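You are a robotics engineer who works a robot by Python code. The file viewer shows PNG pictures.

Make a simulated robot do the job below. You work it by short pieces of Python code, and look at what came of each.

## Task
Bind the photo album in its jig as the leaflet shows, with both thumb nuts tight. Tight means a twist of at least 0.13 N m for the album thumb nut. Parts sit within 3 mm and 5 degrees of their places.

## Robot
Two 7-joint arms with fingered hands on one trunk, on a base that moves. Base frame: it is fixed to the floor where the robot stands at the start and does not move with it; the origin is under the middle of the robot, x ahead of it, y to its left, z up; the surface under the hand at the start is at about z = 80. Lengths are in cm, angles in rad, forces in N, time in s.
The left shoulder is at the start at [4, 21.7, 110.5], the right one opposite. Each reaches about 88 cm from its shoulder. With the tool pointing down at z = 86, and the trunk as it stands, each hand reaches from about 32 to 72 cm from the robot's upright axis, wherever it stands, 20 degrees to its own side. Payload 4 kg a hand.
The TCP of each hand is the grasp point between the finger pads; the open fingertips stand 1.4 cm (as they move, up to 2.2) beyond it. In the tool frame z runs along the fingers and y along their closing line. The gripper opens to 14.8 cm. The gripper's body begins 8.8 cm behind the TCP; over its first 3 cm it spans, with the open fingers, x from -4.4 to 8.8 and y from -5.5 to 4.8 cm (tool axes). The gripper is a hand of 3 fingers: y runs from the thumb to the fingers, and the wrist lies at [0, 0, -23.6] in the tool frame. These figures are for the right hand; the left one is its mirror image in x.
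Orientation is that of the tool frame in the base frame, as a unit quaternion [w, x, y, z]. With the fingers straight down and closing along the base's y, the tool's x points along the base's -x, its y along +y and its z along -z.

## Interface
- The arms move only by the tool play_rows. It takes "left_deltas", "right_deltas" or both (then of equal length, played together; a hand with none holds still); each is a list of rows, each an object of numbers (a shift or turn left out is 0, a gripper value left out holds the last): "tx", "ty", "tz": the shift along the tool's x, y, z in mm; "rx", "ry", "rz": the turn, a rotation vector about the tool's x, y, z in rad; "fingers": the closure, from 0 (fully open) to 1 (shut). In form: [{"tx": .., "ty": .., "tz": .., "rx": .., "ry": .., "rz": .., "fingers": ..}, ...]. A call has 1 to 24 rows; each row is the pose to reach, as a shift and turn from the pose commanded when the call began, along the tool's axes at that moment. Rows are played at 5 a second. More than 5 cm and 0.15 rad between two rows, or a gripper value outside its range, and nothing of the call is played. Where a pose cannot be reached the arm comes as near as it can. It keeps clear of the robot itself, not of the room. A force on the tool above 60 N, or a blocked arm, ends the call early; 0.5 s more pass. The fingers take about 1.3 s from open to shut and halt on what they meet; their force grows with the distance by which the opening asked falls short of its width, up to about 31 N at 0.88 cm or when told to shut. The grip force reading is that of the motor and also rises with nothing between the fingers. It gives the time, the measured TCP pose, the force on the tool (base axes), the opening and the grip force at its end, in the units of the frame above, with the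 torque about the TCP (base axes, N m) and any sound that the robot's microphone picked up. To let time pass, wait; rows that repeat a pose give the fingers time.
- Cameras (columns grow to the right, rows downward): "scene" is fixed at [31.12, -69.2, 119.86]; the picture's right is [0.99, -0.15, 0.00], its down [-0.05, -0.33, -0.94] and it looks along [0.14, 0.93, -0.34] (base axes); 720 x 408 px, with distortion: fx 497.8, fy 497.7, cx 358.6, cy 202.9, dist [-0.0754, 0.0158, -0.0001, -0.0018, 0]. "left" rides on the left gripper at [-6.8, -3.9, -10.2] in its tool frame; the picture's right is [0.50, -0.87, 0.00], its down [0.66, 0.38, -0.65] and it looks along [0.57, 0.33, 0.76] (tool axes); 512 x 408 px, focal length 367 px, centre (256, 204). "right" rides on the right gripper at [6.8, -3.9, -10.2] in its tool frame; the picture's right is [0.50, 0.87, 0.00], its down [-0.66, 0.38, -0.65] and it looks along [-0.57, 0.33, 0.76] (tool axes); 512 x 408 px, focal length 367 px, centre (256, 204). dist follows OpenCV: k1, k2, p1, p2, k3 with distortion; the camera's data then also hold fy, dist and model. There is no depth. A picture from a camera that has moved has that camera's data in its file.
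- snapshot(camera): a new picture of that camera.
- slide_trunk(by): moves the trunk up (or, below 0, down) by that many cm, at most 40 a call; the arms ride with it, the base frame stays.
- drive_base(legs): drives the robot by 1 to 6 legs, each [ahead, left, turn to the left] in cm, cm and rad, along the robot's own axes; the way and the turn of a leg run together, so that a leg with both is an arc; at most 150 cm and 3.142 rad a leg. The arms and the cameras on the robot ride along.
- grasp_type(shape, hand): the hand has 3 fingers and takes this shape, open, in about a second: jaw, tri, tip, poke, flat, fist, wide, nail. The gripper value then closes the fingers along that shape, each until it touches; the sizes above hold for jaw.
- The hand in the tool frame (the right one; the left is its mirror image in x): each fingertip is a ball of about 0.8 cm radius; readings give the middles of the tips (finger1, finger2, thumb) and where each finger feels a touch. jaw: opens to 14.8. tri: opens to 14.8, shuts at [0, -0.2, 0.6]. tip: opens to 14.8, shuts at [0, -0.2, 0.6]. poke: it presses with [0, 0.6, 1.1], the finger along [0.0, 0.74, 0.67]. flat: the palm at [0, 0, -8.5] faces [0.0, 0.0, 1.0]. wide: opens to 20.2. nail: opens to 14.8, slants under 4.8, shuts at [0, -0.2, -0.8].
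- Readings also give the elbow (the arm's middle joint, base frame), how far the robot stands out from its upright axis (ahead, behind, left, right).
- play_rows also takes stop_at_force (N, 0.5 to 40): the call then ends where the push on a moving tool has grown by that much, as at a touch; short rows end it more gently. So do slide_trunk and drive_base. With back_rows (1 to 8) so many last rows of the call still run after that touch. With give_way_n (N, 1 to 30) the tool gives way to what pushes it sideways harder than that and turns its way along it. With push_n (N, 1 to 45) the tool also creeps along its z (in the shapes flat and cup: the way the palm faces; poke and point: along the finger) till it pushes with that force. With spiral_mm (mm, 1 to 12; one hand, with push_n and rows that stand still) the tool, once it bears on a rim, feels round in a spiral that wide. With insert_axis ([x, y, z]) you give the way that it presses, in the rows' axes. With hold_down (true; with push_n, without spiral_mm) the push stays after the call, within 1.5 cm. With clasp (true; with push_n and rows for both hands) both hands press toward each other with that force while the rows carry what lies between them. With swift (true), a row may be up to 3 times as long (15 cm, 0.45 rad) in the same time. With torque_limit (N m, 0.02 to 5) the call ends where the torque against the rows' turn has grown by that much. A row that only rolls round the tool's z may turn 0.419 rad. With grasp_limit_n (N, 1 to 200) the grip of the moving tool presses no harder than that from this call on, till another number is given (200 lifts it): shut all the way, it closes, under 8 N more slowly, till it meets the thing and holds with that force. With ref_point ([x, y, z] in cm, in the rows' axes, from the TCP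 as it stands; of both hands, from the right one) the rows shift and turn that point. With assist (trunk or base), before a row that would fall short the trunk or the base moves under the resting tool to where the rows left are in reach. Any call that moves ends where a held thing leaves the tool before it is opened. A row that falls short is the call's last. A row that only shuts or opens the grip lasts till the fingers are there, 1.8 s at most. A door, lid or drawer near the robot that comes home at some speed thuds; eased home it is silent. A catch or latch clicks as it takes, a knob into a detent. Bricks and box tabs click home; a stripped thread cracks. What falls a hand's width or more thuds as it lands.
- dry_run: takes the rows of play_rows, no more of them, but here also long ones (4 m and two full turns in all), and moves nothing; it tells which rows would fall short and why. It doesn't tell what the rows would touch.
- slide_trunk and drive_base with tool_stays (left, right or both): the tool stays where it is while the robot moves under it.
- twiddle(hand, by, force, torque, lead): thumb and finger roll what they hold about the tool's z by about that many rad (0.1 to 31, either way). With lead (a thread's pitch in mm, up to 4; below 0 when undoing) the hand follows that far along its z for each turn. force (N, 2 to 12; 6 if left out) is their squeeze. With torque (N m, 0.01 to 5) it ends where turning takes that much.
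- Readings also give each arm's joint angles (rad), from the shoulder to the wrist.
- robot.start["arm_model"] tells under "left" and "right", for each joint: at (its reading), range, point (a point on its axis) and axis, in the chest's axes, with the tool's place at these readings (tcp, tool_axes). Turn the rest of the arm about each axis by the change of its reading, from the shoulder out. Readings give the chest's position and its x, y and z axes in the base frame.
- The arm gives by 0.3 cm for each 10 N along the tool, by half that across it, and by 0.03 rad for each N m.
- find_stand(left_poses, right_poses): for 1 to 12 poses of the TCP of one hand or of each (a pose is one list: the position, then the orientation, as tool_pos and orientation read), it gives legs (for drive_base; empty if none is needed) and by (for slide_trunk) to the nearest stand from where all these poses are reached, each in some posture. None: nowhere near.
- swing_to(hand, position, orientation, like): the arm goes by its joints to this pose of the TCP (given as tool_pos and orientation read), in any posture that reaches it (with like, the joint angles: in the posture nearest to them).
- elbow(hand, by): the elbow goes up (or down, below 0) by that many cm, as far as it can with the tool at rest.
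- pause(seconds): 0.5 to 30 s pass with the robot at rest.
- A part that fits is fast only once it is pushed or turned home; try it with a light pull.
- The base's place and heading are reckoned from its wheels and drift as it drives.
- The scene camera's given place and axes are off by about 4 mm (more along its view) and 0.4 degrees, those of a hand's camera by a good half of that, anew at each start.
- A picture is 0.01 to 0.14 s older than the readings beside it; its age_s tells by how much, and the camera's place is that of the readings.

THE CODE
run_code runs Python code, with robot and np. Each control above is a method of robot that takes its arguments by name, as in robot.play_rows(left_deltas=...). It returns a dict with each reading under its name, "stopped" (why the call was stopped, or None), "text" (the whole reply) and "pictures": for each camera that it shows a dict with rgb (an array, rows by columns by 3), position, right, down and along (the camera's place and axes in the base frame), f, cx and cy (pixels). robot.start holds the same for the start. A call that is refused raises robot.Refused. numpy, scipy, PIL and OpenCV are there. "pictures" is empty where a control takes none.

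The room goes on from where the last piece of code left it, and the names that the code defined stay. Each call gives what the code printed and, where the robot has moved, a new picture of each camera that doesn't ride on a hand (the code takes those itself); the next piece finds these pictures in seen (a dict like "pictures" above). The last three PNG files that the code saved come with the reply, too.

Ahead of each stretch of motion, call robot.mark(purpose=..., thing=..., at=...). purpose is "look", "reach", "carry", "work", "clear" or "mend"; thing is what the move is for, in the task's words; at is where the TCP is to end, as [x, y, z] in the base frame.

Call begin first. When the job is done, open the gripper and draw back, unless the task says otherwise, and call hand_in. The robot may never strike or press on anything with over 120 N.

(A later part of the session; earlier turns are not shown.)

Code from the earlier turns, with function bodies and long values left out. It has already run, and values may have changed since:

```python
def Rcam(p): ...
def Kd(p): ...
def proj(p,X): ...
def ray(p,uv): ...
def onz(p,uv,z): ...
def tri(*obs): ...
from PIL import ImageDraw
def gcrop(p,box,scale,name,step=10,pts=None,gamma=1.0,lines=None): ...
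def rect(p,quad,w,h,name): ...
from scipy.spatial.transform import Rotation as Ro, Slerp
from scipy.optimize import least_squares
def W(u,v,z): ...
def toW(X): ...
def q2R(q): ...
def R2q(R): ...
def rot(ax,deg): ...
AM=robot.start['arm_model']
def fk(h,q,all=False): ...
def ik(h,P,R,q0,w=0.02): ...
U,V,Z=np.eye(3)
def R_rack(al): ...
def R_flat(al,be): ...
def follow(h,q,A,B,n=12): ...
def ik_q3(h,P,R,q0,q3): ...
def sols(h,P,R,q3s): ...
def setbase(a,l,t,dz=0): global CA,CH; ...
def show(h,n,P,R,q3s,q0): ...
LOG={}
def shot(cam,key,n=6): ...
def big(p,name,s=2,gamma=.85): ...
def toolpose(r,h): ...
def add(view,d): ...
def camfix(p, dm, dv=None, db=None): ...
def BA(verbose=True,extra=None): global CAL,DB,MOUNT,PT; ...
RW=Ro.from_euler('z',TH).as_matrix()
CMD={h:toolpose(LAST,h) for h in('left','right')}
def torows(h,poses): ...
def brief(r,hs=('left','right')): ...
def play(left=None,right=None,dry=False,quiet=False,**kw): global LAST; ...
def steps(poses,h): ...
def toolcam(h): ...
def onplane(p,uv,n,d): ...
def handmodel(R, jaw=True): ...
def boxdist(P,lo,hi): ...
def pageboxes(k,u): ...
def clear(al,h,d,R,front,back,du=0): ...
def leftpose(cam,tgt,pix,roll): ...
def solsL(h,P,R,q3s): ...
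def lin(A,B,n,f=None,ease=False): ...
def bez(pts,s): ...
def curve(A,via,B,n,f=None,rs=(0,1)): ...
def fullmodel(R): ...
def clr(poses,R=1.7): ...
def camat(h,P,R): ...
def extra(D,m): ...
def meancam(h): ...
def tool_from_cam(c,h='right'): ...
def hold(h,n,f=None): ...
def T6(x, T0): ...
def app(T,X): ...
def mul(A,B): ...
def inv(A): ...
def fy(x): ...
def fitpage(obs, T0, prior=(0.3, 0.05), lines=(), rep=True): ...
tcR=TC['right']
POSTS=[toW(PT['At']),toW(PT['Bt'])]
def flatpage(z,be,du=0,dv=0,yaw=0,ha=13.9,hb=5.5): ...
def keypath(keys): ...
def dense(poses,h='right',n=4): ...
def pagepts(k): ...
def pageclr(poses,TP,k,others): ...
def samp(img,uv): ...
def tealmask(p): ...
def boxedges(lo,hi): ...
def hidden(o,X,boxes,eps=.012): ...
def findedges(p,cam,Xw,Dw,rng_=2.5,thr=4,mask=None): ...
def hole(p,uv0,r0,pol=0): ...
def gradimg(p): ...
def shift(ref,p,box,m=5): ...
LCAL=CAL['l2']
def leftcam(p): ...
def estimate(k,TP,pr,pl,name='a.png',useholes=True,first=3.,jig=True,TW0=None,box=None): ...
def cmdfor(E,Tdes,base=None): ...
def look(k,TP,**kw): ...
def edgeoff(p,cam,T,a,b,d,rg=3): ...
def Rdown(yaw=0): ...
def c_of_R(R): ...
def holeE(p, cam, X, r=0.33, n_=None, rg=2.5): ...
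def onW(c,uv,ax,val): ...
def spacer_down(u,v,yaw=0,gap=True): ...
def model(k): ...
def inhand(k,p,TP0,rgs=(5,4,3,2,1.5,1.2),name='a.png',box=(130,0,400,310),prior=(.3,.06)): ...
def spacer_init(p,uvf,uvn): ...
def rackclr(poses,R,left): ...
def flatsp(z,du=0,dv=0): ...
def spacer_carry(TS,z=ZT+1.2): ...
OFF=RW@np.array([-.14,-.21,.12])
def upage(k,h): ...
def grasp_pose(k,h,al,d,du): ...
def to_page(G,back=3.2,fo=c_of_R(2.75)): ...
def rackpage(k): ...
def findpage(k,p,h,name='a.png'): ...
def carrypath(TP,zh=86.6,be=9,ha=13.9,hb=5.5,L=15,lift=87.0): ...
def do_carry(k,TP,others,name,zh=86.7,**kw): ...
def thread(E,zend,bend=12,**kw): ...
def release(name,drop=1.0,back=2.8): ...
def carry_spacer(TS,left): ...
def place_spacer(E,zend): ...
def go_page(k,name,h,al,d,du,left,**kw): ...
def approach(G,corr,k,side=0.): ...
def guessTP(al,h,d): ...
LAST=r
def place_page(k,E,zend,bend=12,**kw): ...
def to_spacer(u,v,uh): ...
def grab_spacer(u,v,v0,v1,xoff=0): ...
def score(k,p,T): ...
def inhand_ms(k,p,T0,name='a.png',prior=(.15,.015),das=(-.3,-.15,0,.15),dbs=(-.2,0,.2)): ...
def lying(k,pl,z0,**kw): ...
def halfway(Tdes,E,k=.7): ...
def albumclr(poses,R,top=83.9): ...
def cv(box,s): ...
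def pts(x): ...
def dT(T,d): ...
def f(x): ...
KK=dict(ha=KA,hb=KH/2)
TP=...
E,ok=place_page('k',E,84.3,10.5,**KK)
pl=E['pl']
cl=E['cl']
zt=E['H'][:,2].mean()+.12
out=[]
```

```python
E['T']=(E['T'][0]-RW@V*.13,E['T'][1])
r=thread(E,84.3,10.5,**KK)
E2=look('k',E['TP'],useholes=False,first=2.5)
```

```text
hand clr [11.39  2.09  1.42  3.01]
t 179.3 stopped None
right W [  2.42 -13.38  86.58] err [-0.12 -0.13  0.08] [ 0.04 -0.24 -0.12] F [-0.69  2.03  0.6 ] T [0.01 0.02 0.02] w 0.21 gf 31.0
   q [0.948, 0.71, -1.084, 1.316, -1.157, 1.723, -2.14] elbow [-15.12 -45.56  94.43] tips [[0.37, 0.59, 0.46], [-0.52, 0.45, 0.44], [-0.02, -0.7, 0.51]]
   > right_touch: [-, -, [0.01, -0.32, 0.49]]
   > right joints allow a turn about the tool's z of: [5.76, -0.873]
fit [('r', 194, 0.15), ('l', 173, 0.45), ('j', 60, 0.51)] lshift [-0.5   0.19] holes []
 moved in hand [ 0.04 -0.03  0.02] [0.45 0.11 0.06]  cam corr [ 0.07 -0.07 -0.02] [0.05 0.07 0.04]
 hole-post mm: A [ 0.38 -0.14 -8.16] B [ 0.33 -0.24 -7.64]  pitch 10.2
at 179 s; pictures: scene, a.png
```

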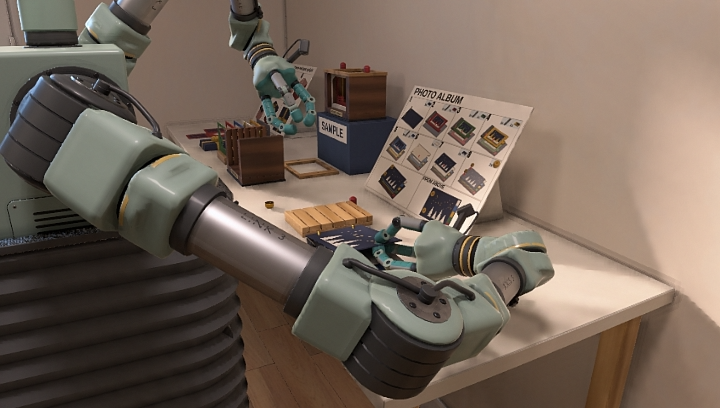

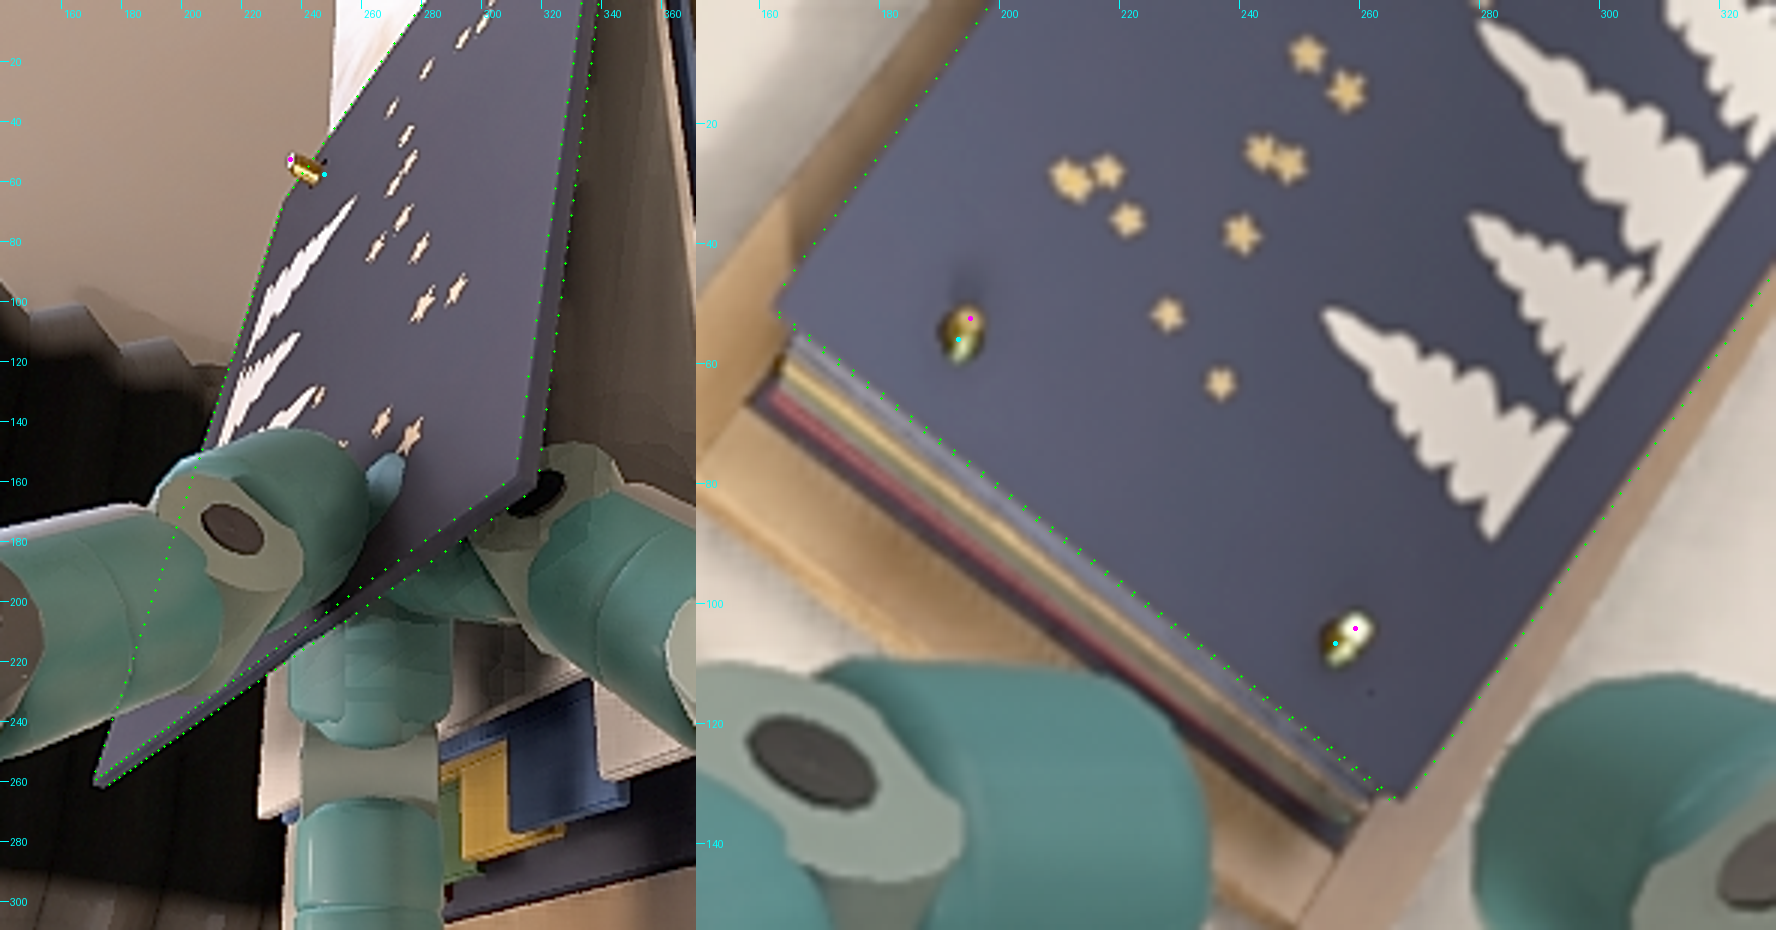

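```python
r=release('front cover',.35,3.4);brief(r,['right'])
a=shot('right','rel_k');b=shot('left','rell_k',8)
lying('k',b,84.0,**KK)
gcrop(b,(120,0,400,175),5,'b.png',gamma=.8);big(a,'a.png')
```

```text
release clr [11.17  2.43  1.91  3.53]
t 181.7 stopped None
right W [  2.36 -16.91  86.37] err [-0.17 -0.26  0.08] [ 0.01  0.08 -0.43] F [0.44 0.06 0.2 ] T [ 0.02 -0.01  0.03] w 2.02 gf 0.0
   q [1.07, 0.792, -1.164, 1.391, -1.3, 1.738, -1.967] elbow [-14.87 -48.12  97.92] tips [[1.69, 0.88, 0.63], [-1.59, 0.94, 0.61], [-0.08, -1.82, 0.56]]
   > right joints allow a turn about the tool's z of: [5.585, -1.047]
k mid z 83.87 pitch,du,dv,yaw [0.54 0.05 0.03 0.86] 0.15
at 182 s; pictures: scene, b.png, a.png
```

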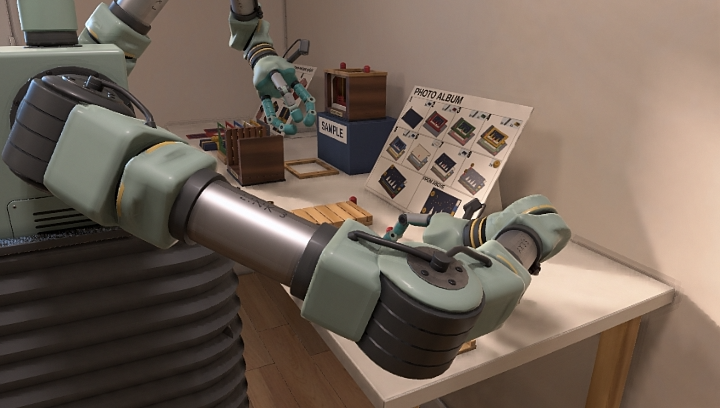

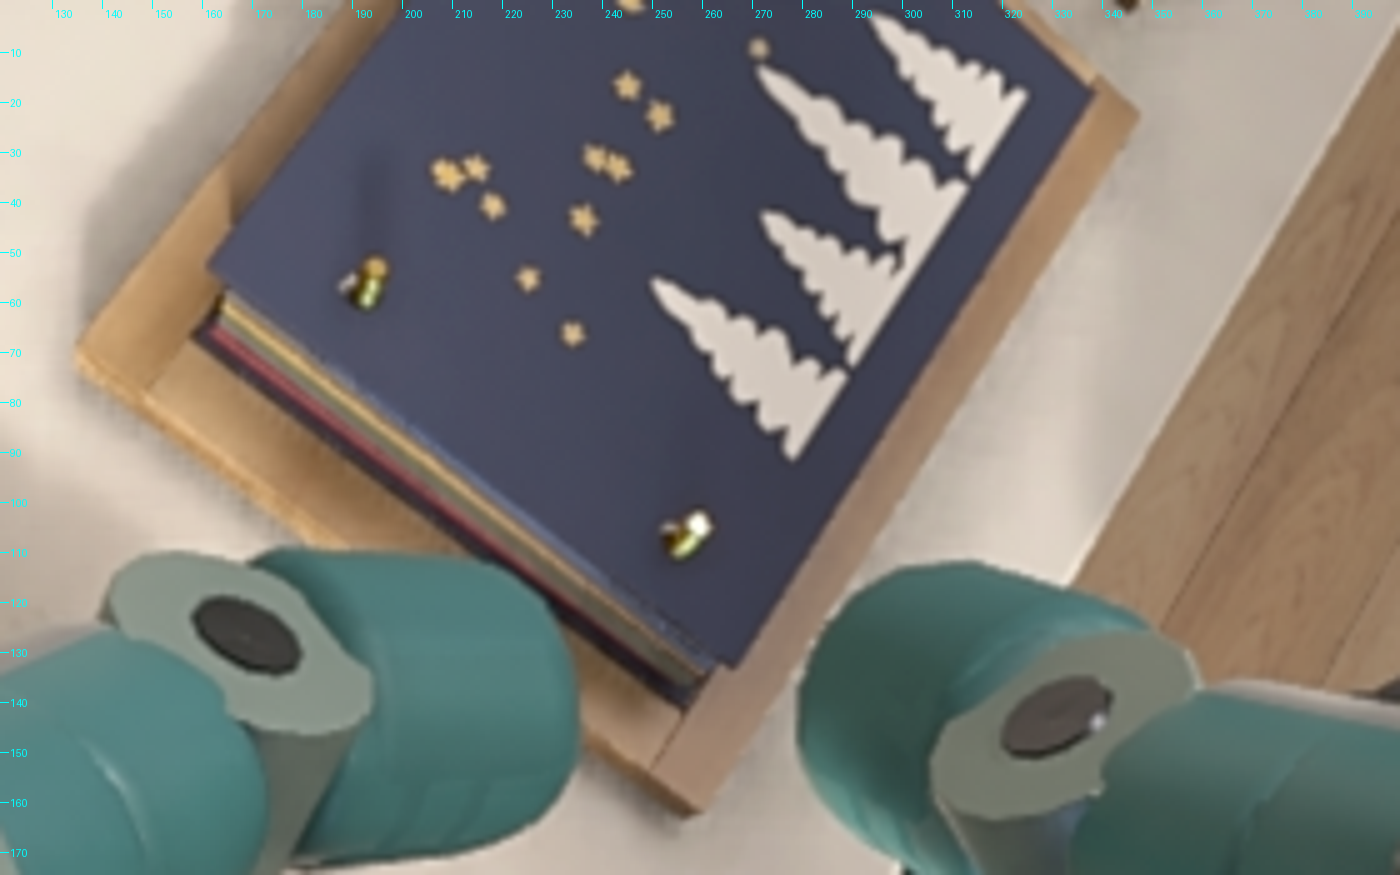

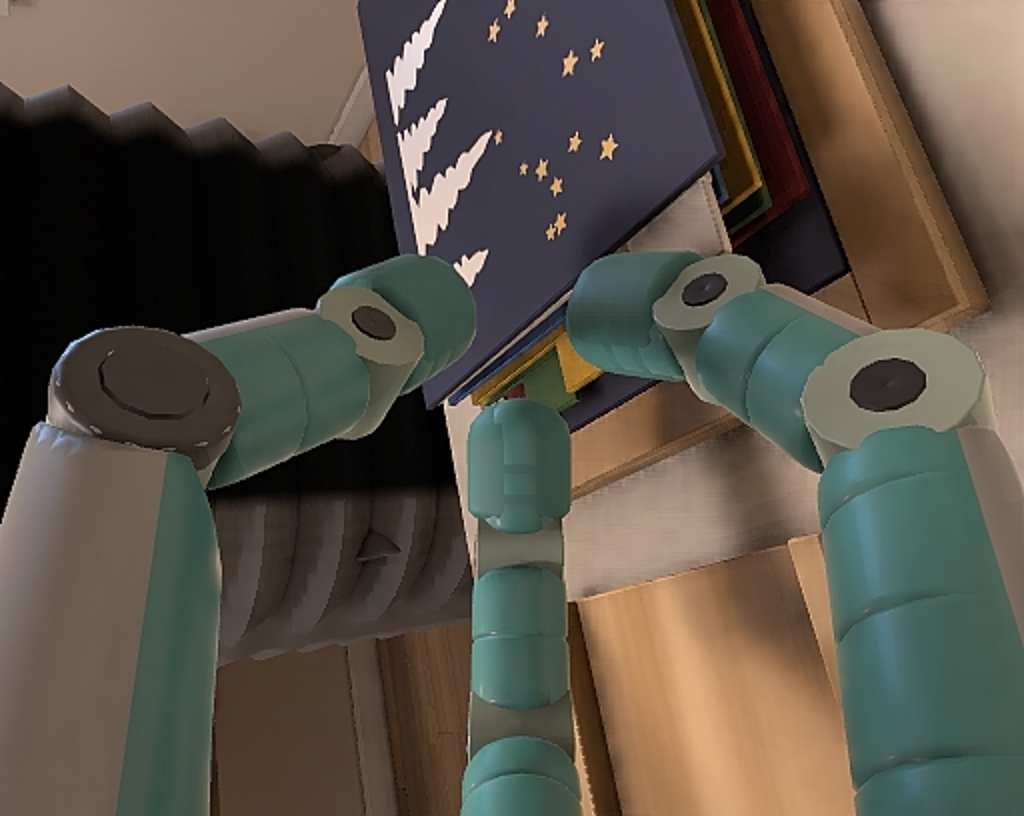

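```python
print(AM['left']['range']);print(AM['right']['range'])
print(LAST['text'])
N1=np.array([17.46,-27.51,81.4]);N2=np.array([-3.64,29.85,81.45])
qL=np.array(LAST['left_joint angles']);print('left tool R in W',RW.T@CMD['left'][1],'cam',toW(LCAL['position']))
print('shoulders',[toW(fk(h,np.array(LAST[h+'_joint angles']),True)[2][1]) for h in('left','right')])
for nm,P in(('nut2',W(N2[0],N2[1],81.8)),('A',W(*POSTS[0][:2],86.5)),('B',W(*POSTS[1][:2],86.5))):
    print(nm);solsL('left',P,Rdown(0),(2.0,2.4,2.8,-2.8,-2.4,-2.0,-1.5))
```

```text
[[-1.15192, 2.96706], [-0.40143, 2.56563], [-2.56563, 2.56563], [0.03491, 2.51327], [-2.86234, 2.86234], [-2.86234, 2.86234], [-3.00197, 3.00197]]
[[-1.15192, 2.96706], [-0.40143, 2.56563], [-2.56563, 2.56563], [0.03491, 2.51327], [-2.86234, 2.86234], [-2.86234, 2.86234], [-3.00197, 3.00197]]
time_s: 181.7
left_tool_pos: [34.36, 25.93, 103.55]
left_orientation: [0.215, 0.002, 0.913, -0.347]
left_ft_force: [-0.3, 0.4, -0.5]
left_torque: [-0.02, 0.03, -0.02]
left_width: 1.85
left_finger_force: 0.0
left_shape: jaw
left_fingertips: [[-1.53, 0.9, 0.63], [1.38, 0.89, 0.65], [0.0, -1.82, 0.59]]
left_joint angles: [2.539, -0.284, 2.494, 2.22, 0.77, 1.808, 2.438]
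left_elbow: [20.62, 20.81, 138.37]
right_tool_pos: [48.16, 0.7, 86.37]
right_orientation: [-0.496, 0.8, 0.252, -0.224]
right_ft_force: [0.4, 0.2, 0.2]
right_torque: [0.02, 0.0, 0.03]
right_width: 2.02
right_finger_force: 0.0
right_shape: jaw
right_fingertips: [[1.69, 0.88, 0.63], [-1.59, 0.94, 0.61], [-0.08, -1.82, 0.56]]
right_joint angles: [1.07, 0.792, -1.164, 1.391, -1.3, 1.738, -1.967]
right_elbow: [41.85, -34.38, 97.92]
right joints allow a turn about the tool's z of: [5.585, -1.047]
trunk travel left (down, up): [-27.5, 23.1]
robot x, y, heading: [0.02, 0.16, 0.322]
stands out: [60.2, 27.6, 36.8, 53.4]
chest position: [0.45, -0.05, 110.34]
chest axes: [[0.9489, 0.3154, -0.0041], [-0.3154, 0.9489, 0.0011], [0.0043, 0.0002, 1.0]]
left tool R in W [[-0.91  0.39  0.17]
 [ 0.15  0.67 -0.73]
 [-0.39 -0.63 -0.66]] cam [  0.22  15.57 115.54]
shoulders [array([-39.44,  19.38, 110.55]), array([-39.66, -23.93, 110.52])]
nut2
    [ 2.04 -0.31  2.4   2.11 -1.44 -0.92 -2.88] elbow [ -6.98   9.94 124.69]
    [ 2.04 -0.31  2.4   2.11  1.21  0.92 -0.23] elbow [ -6.98   9.94 124.69]
    [ 2.04  1.   -2.4   2.11  1.93 -1.28 -0.21] elbow [-19.32  49.02 118.31]
    [ 2.04  1.   -2.4   2.11 -1.92  1.28  2.22] elbow [-19.32  49.02 118.31]
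    [ 1.76  1.11 -2.    2.11  1.97 -1.55 -0.11] elbow [-20.62  50.74 112.87]
    [ 1.76  1.11 -2.    2.11 -2.09  1.55  2.11] elbow [-20.61  50.74 112.87]
    [ 1.37  1.14 -1.5   2.11  2.02 -1.84 -0.01] elbow [-21.57  51.21 107.21]
    [ 1.37  1.14 -1.5   2.11 -2.28  1.84  1.97] elbow [-21.57  51.2  107.21]
A
    [ 2.21  0.02 -2.4   1.99  2.29 -0.8   0.07] elbow [ -8.83  18.   130.65]
    [ 2.21  0.02 -2.4   1.99 -1.26  0.8   2.79] elbow [ -8.83  18.   130.65]
    [ 1.91  0.24 -2.    1.99  2.13 -1.34  0.44] elbow [ -4.93  25.37 121.34]
    [ 1.91  0.24 -2.    1.99 -1.76  1.34  2.83] elbow [ -4.93  25.36 121.34]
    [ 1.5   0.32 -1.5   1.99  2.2  -2.01  0.77] elbow [ -3.83  27.72 108.24]
    [ 1.5   0.32 -1.5   1.99 -2.28  2.01  2.57] elbow [ -3.82  27.71 108.24]
B
    [ 2.12  0.04 -2.4   1.72  2.45 -0.95 -0.14] elbow [ -7.1   18.73 127.77]
    [ 2.12  0.04 -2.4   1.72 -1.2   0.96  2.5 ] elbow [ -7.09  18.73 127.77]
    [ 1.87  0.23 -2.    1.72  2.22 -1.4   0.21] elbow [ -4.41  24.81 119.85]
    [ 1.87  0.23 -2.    1.72 -1.72  1.4   2.55] elbow [ -4.41  24.8  119.84]
    [ 1.51  0.29 -1.5   1.72  2.18 -2.    0.52] elbow [ -3.61  26.83 108.56]
    [ 1.51  0.29 -1.5   1.72 -2.28  2.    2.34] elbow [ -3.61  26.83 108.56]
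at 182 s; pictures: none, as the robot has not moved
```

```python
q0=np.array(LAST['right_joint angles'])
YN=80
hov=(W(N1[0],N1[1],86.3)-OFF,Rdown(YN));P0,R0=CMD['right'];w0=toW(P0)
ang=Ro.from_matrix(R0.T@hov[1]).magnitude();n=int(np.ceil(ang/.135/.95))+1;print(ang,n)
fo=c_of_R(2.7)
path=curve((P0,R0),[W(w0[0]+1.5,w0[1]-3,w0[2]+3.5),W(N1[0]-2,N1[1]+1,91)],hov,n,None,(0.02,.97))
path=[(p[0],p[1],.86+(fo-.86)*np.clip((i-2)/5,0,1)) for i,p in enumerate(path)]
dd=dense(path);print(steps(path,'right'),clr([(p[0]+OFF,p[1]) for p in dd],2.).min(0),albumclr(dd,2.,84.1).min())
q1,e=follow('right',q0,CMD['right'],hov,20);print(q1,e)
for y in(110,125,135):print(y,follow('right',q1,hov,(W(*POSTS[1][:2],86.5),Rdown(y)),20))
r=play(right=path,dry=True)
```

```text
1.5498899534543844 14
(np.float64(1.7031157043160083), 0.11653307920709684) [14.71  2.84  2.67  3.89] 0.49642845496278565
[ 1.62  0.55 -1.69  1.16 -2.06  1.81 -2.93] 0.0011897807601498659
110 (array([ 1.61,  0.17, -1.64,  1.62, -2.11,  1.83, -2.62]), np.float64(0.0003163308971996948))
125 (array([ 1.63,  0.17, -1.66,  1.62, -2.08,  1.8 , -2.87]), np.float64(0.00026949422516966786))
135 (array([ 1.71,  0.15, -1.78,  1.62, -1.93,  1.65, -2.99]), np.float64(0.0018962288502015548))
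every row is in reach
right fingertips at the last pose, as now bent (base frame): [[66.5, -2.8, 85.7], [67.0, -5.9, 85.7], [64.1, -4.8, 85.7]]
at 182 s; pictures: scene
```

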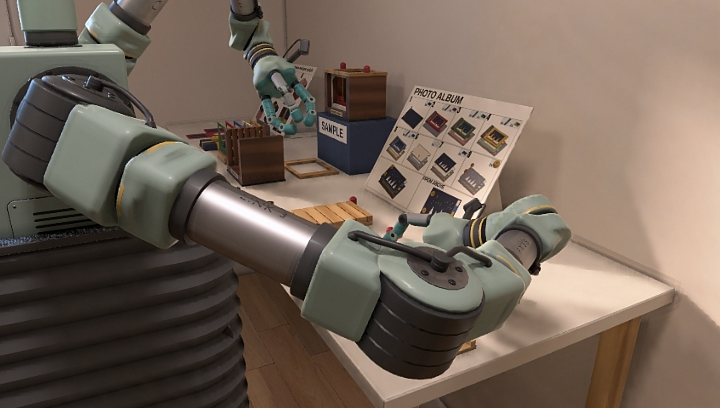

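```python
YN=60
hov=(W(N1[0],N1[1],85.6)-OFF,Rdown(YN))
ang=Ro.from_matrix(R0.T@hov[1]).magnitude();n=int(np.ceil(ang/.135/.95))+1
path=curve((P0,R0),[W(w0[0]+1.5,w0[1]-3,w0[2]+3.5),W(N1[0]-2,N1[1]+1,90.5)],hov,n,None,(0.02,.97))
path=[(p[0],p[1],.86+(fo-.86)*np.clip((i-2)/5,0,1)) for i,p in enumerate(path)]
dd=dense(path);c=clr([(p[0]+OFF,p[1]) for p in dd],2.).min(0);print(steps(path,'right'),c,albumclr(dd,2.,84.1).min())
r=play(right=path,dry=True)
if 'every row' in r['text'] and c.min()>1:
    robot.mark(purpose='reach',thing='thumb nut',at=[float(x) for x in W(N1[0],N1[1],81.85)])
    r=play(right=path)
    a=shot('right','n1_h',8);big(a,'a.png')
    cr=camfix(a,MOUNT['right']);uv=proj(cr,W(*N1))[0];print(uv)
    u,v=int(uv[0]),int(uv[1]);gcrop(a,(u-50,v-45,u+50,v+65),10,'b.png',pts=[uv],gamma=.8)
    s=shot('scene','n1_s',8);gcrop(s,(480,255,540,315),16,'c.png',gamma=.8)
```

```text
(np.float64(1.9813519512766982), 0.11861580000960474) [14.74  2.88  2.71  3.72] 0.5379014164621653
every row is in reach
right fingertips at the last pose, as now bent (base frame): [[67.0, -3.1, 85.0], [66.4, -6.2, 85.0], [64.1, -4.1, 85.0]]
t 184.5 stopped None
right W [ 17.5  -27.46  85.8 ] err [-0.1  -0.16  0.32] [ 0.07  0.15 -0.15] F [-0.12  0.57 -1.  ] T [-0.06  0.03 -0.01] w 3.89 gf 0.0
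   q [1.607, 0.567, -1.67, 1.197, -2.084, 1.819, -2.564] elbow [ -7.4  -41.08 111.19] tips [[2.38, 1.47, 0.63], [-2.33, 1.41, 0.61], [0.01, -2.74, 0.61]]
   > right joints allow a turn about the tool's z of: [5.934, -0.349]
[257.94 126.13]
at 185 s; pictures: scene, a.png, b.png, c.png
```

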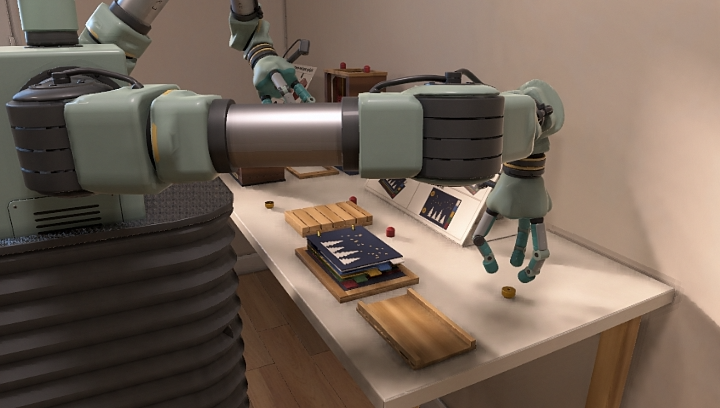

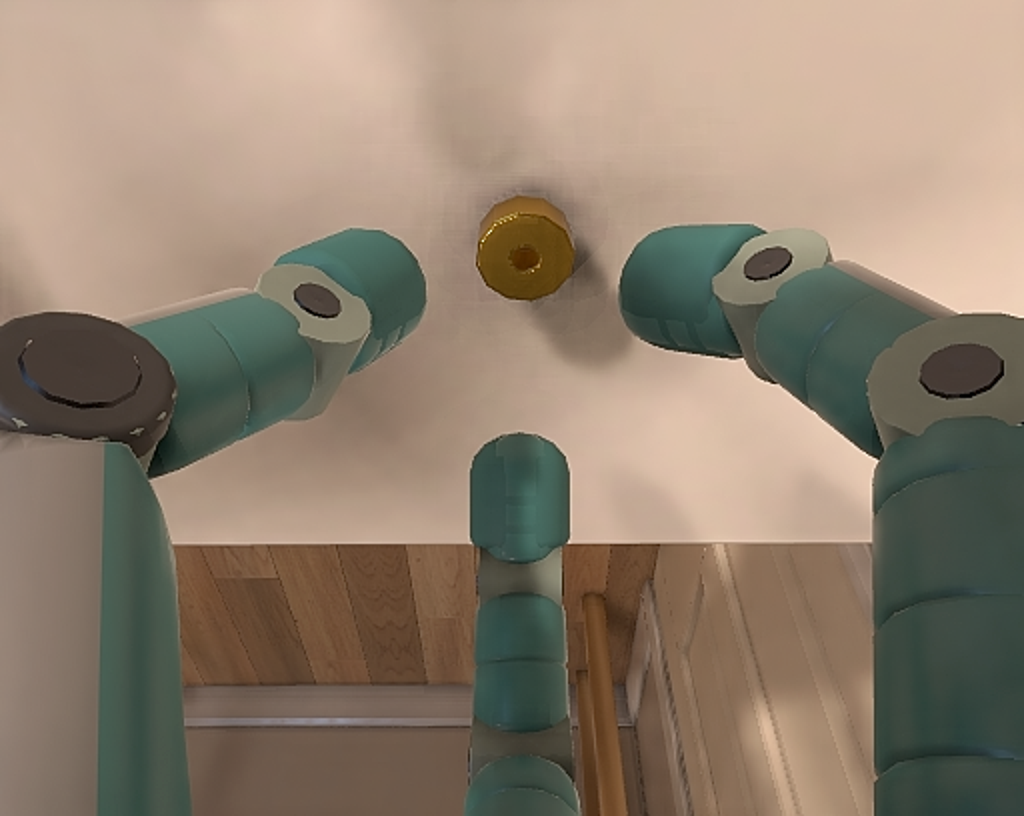

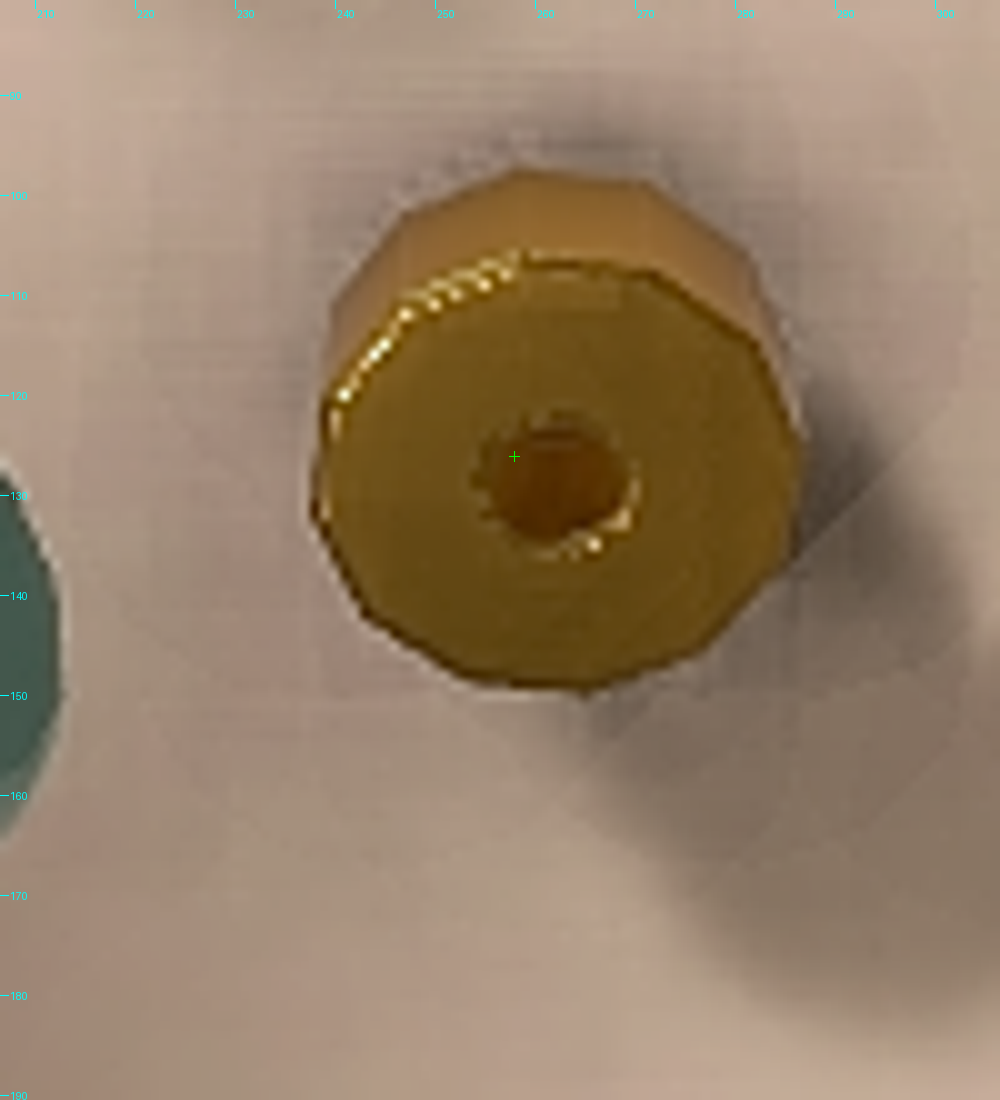

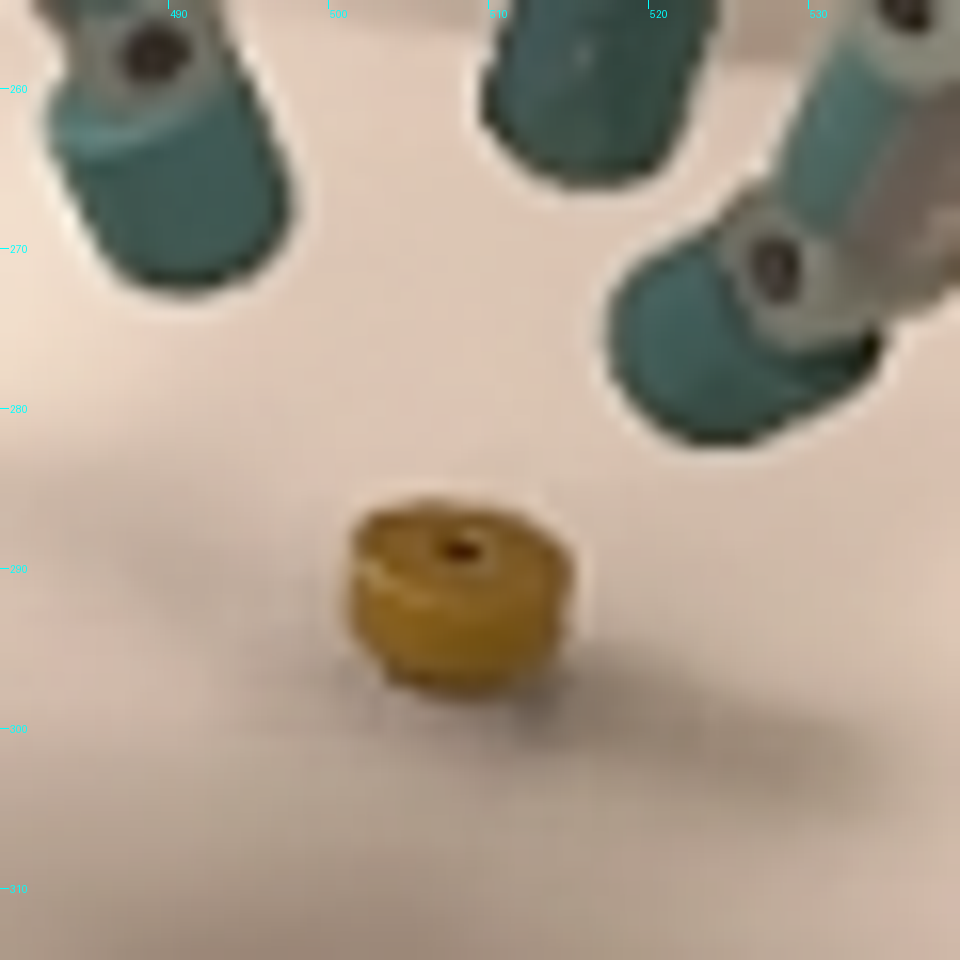

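```python
print(MOUNT.keys())
a=LOG['n1_h'];cr=camfix(a,MOUNT['right']);Tm=toolpose(LAST,'right');print('tool from cam',toW(tool_from_cam(cr)[0]),'read',toW(Tm[0]))
D_=cv((207,81),10)
top=[D_(*p) for p in((310,515),(325,405),(400,308),(520,258),(650,270),(755,343),(807,445),(795,555),(705,655),(585,697),(462,680),(362,615))]
bot={1:D_(333,305),2:D_(405,212),3:D_(522,168),4:D_(645,180),5:D_(748,252)}
sc=camfix(LOG['n1_s'],MOUNT['scene']) if 'scene' in MOUNT else LOG['n1_s']
def f(x):
    an=x[5]-np.arange(12)*np.pi/6
    P=np.array([W(x[0]+x[3]*np.cos(t),x[1]+x[3]*np.sin(t),x[2]) for t in an])
    e=[(proj(cr,P)-np.array(top)).ravel()]+[proj(cr,P[i]-Z*x[4])[0]-uv for i,uv in bot.items()]
    e.append((proj(sc,W(*x[:3]))[0]-np.array([508.25,288.8]))*2);return np.concatenate(e)
best=min((least_squares(f,np.r_[N1,1.05,.8,t]) for t in np.arange(0,6.28,.5)),key=lambda s:s.cost);print(best.x,best.fun.round(1))
x=best.x
gcrop(LOG['n1_s'],(480,255,540,315),16,'c.png',gamma=.8,pts=list(proj(sc,[W(x[0],x[1],z) for z in(x[2],80.1)]))+list(proj(sc,app(Tm,LAST['right_fingertips']))),lines=[proj(sc,[W(x[0]+r_*np.cos(t),x[1]+r_*np.sin(t),z) for t in np.linspace(0,6.29,25)]) for r_,z in((x[3],x[2]),(x[3],x[2]-x[4]),(.7,80.1))])
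```

```text
dict_keys(['scene', 'left', 'right'])
tool from cam [ 17.51 -27.64  85.89] read [ 17.5  -27.46  85.8 ]
[ 17.65 -27.68  81.33   1.1    0.88   9.57] [ 0.2  0.1 -0.2 -0.4 -0.2 -0.4  0.  -0.4  0.3 -0.1  0.2 -0.1 -0.3  0.5 -1.3  0.8 -0.1 -0.4  0.4 -0.4  0.5  0.1  0.4  0.2 -0.3  0.3 -0.3  0.2 -0.2
 -0.3  0.2 -0.1 -0.1 -0.2  1.8 -0.5]
at 185 s; pictures: c.png
```

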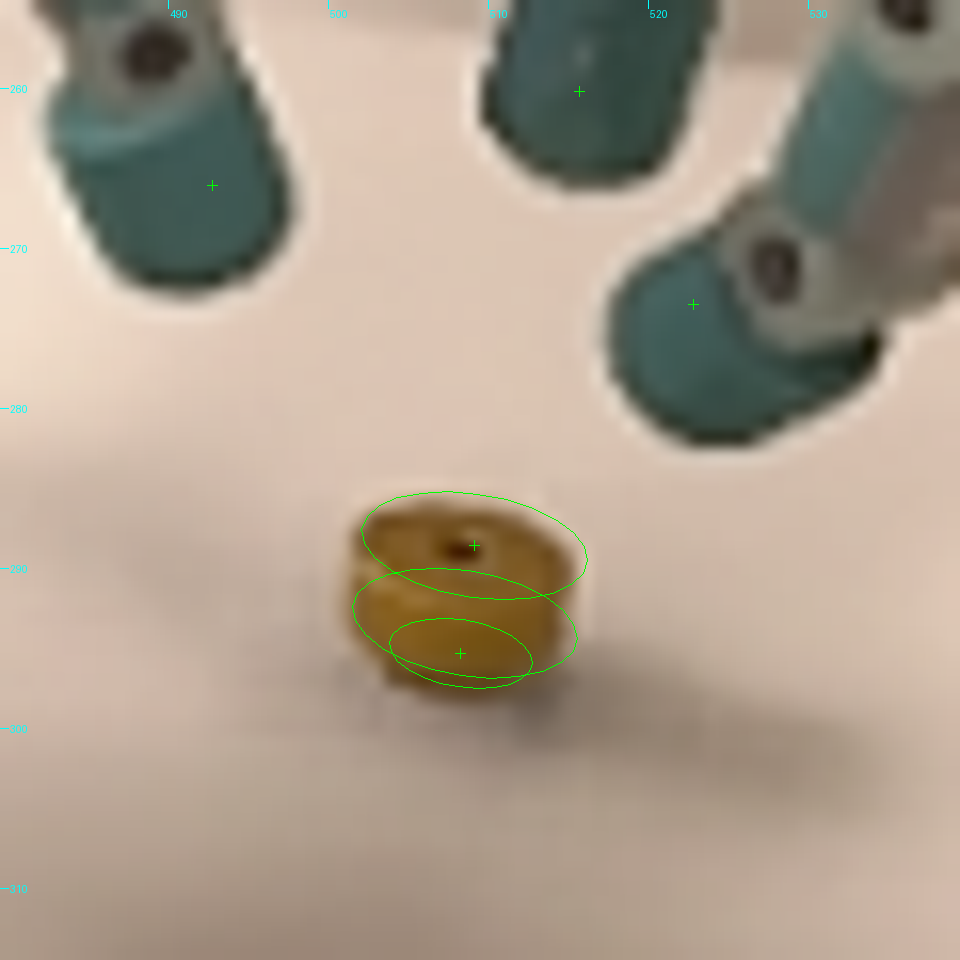

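```python
NUT=best.x.copy()
Tc=tool_from_cam(cr);rel=W(*NUT[:3])-Tc[0];print(rel@RW)
P0,R0=CMD['right'];goal=P0+rel+Z*.22
pp=[P0+(goal-P0)*np.array([min(1,s*2),min(1,s*2),s]) for s in(.11,.22,.33,.44,.55,.66,.76,.85,.91,.96,1.)]
r=play(right=[(p,R0,None) for p in pp],stop_at_force=2)
a=shot('right','n1_d',8);gcrop(a,(170,90,350,270),5,'a.png',gamma=.8)
s=shot('scene','n1_s2',8);gcrop(s,(480,265,540,315),16,'c.png',gamma=.8)
```

```text
[ 0.14 -0.04 -4.55]
t 187.5 stopped stopped in row 11 (right hand): the force on the tool changed by as much as was asked; the commanded pose now lies on the row's line, as far along as the tool got
right W [ 17.7  -27.54  81.61] err [0. 0. 0.] [0. 0. 0.] F [-0.41 -0.6  -0.3 ] T [0.02 0.   0.03] w 3.92 gf 0.0
   q [1.531, 0.557, -1.669, 1.169, -2.091, 1.74, -2.541] elbow [ -7.5  -40.98 109.02] tips [[2.38, 1.47, 0.63], [-2.33, 1.41, 0.61], [0.01, -2.74, 0.61]]
   > right joints allow a turn about the tool's z of: [5.934, -0.524]
   > stopped in row 11 (right hand): the force on the tool changed by as much as was asked; the commanded pose now lies on the row's line, as far along as the tool got
at 187 s; pictures: scene, a.png, c.png
```

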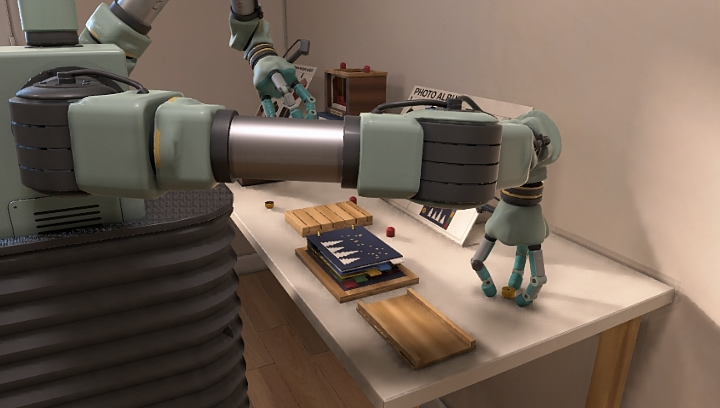

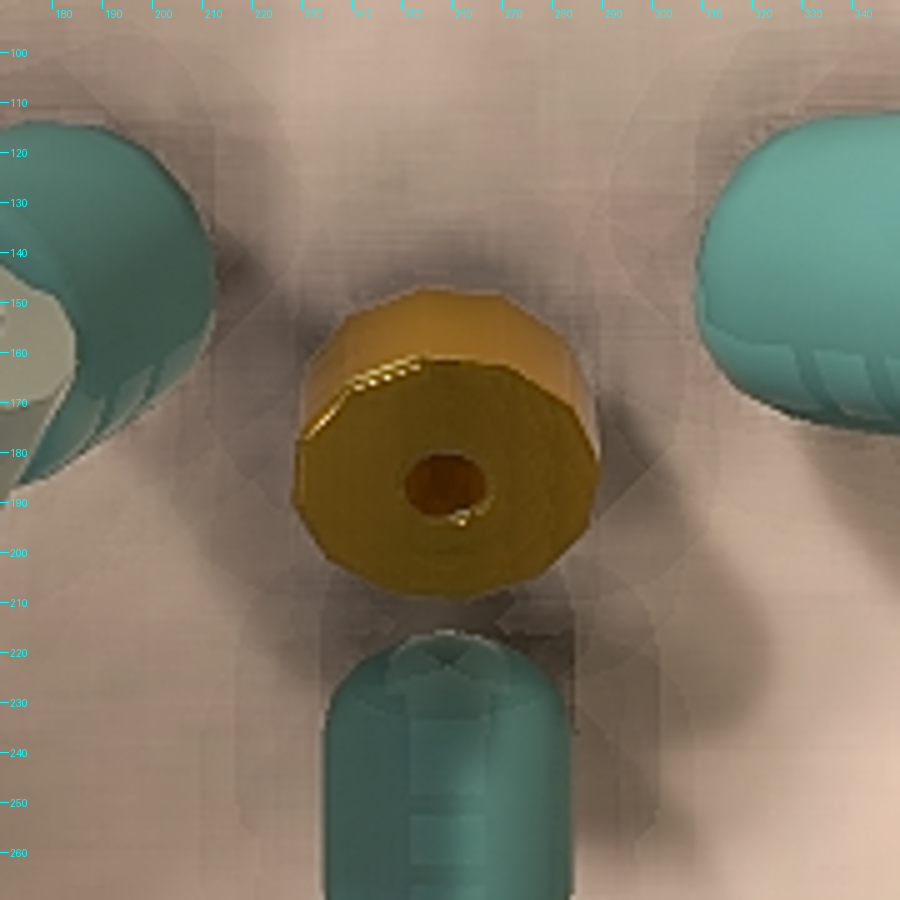

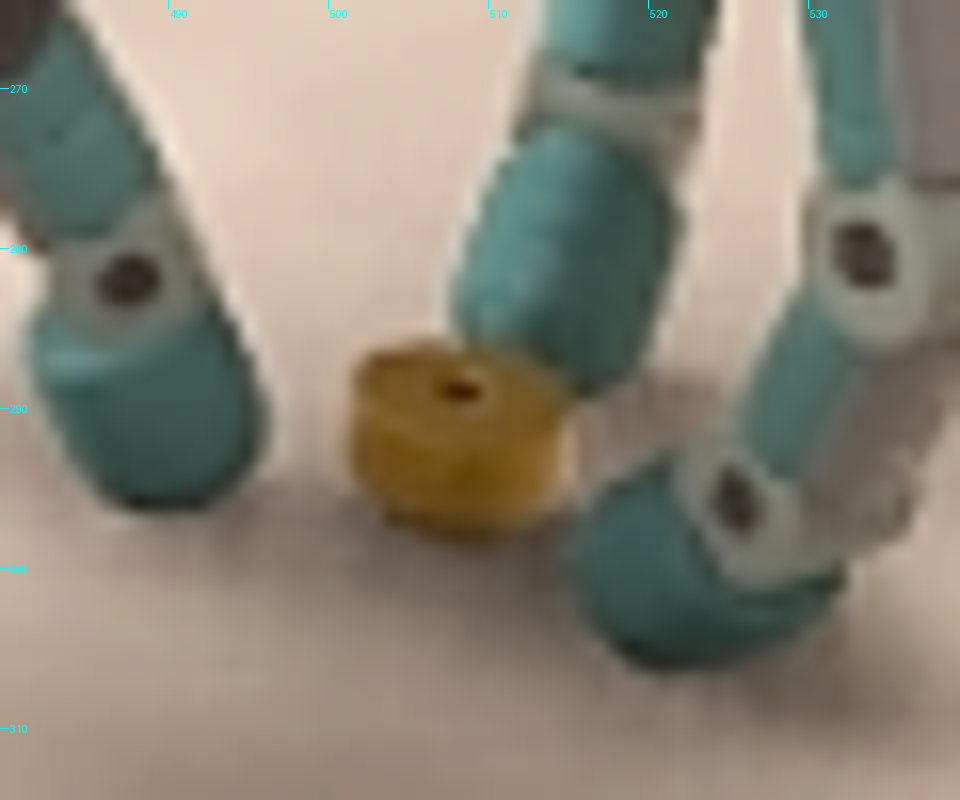

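```python
NR,NH=1.10,.89
def nutmodel(ph):
    an=ph+np.arange(13)*np.pi/6;Vt=np.c_[NR*np.cos(an),NR*np.sin(an),0*an];X=[];D=[];N=[];L=[]
    for z in(0,NH):
        for i in range(12):
            d=Vt[i+1]-Vt[i];d/=np.linalg.norm(d);m=(Vt[i]+Vt[i+1])/2
            for t in(.2,.4,.6,.8):X.append(Vt[i]+(Vt[i+1]-Vt[i])*t+[0,0,z]);D.append(d);N.append(m/np.linalg.norm(m));L.append(z>0)
    return np.array(X),np.array(D),np.array(N),np.array(L)
def fitnut(p,c0,cam=None,R0=np.eye(3),tilt=.03,name='a.png',rgs=(5,4,3,2,1.5,1.2),sc=6,half=55,pz=.15):
    # nut frame: origin on the top face, z down through the nut
    cam=cam or tcR;mask=binary_erosion(tealmask(p),iterations=2);best=None
    for ph in np.arange(3)*np.pi/18:
        X,D,N,L=nutmodel(ph);x=np.zeros(6)
        st=lambda x:(np.array(c0)+R0@x[:3],R0@Ro.from_rotvec([x[3],x[4],0]).as_matrix()@Ro.from_rotvec([0,0,x[5]]).as_matrix())
        for rg in rgs:
            T=st(x);o=app(inv(T),cam['position']);face=((o-X)*N).sum(1)>0;vis=np.where(L,face,~face)
            ok,uv,n=findedges(p,cam,app(T,X[vis]),D[vis]@T[1].T,rg,mask=mask);Xv,uv,n=X[vis][ok],uv[ok],n[ok]
            def f(x):
                d=((proj(cam,app(st(x),Xv))-uv)*n).sum(1);f.d=d;return np.r_[d/np.sqrt(np.sqrt(1+(d/.5)**2)),x[:2]/.5,x[2]/pz,x[3:5]/tilt,x[5]/1.]
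            x=least_squares(f,x,x_scale=np.r_[[.1]*3,[.02]*3]).x
        f(x);s=np.exp(-(f.d/.5)**2).sum()
        if best is None or s>best[0]:best=(s,x,st(x),Xv,f.d)
    s,x,T,Xv,d=best;print('nut top',T[0],'tilt deg',np.degrees(x[3:5]),'n',len(d),'med',np.median(np.abs(d)).round(2))
    c=proj(cam,T[0])[0].astype(int);box=(c[0]-half,c[1]-half-25,c[0]+half,c[1]+half);im=gcrop(p,box,sc,name,gamma=.7);dr=ImageDraw.Draw(im)
    for u,v in proj(cam,app(T,np.r_[Xv,[[0,0,0]]])):
        x_,y_=(u-box[0]+.5)*sc,(v-box[1]+.5)*sc;dr.ellipse([x_-1,y_-1,x_+1,y_+1],fill=(0,255,0))
    im.save(name);return T
from scipy.ndimage import binary_erosion
Tn=fitnut(LOG['n1_d'],[0,0,.35],name='b.png')
if np.hypot(*Tn[0][:2])<.3:
    r=robot.play_rows(right_deltas=[{'fingers':1.0}]*2,grasp_limit_n=10);LAST=r;brief(r,['right'])
    a=shot('right','n1_g',8);Tn=fitnut(a,[0,0,Tn[0][2]])
```

```text
nut top [ 0.   -0.05  0.27] tilt deg [-0.14  1.17] n 48 med 0.22
t 188.9 stopped None
right W [ 17.66 -27.55  81.57] err [-0.04 -0.01 -0.04] [0. 0. 0.] F [0.1 0.6 0.7] T [-0.01 -0.05  0.03] w 1.64 gf 9.7
   q [1.531, 0.559, -1.669, 1.173, -2.093, 1.74, -2.538] elbow [ -7.07 -40.83 108.54] tips [[1.47, 0.83, 0.64], [-1.33, 0.78, 0.64], [0.03, -1.47, 0.51]]
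   > left_mean force: [0.23, -0.08, 0.18]
   > right_mean force: [0.03, -0.12, 0.92]
   > right_touch: [[1.05, 0.65, 0.59], [-0.81, 0.66, 0.61], [0.14, -0.93, 0.57]]
   > right joints allow a turn about the tool's z of: [5.934, -0.524]
nut top [0.07 0.21 0.25] tilt deg [0.61 0.11] n 24 med 0.19
at 189 s; pictures: scene, b.png, a.png
```

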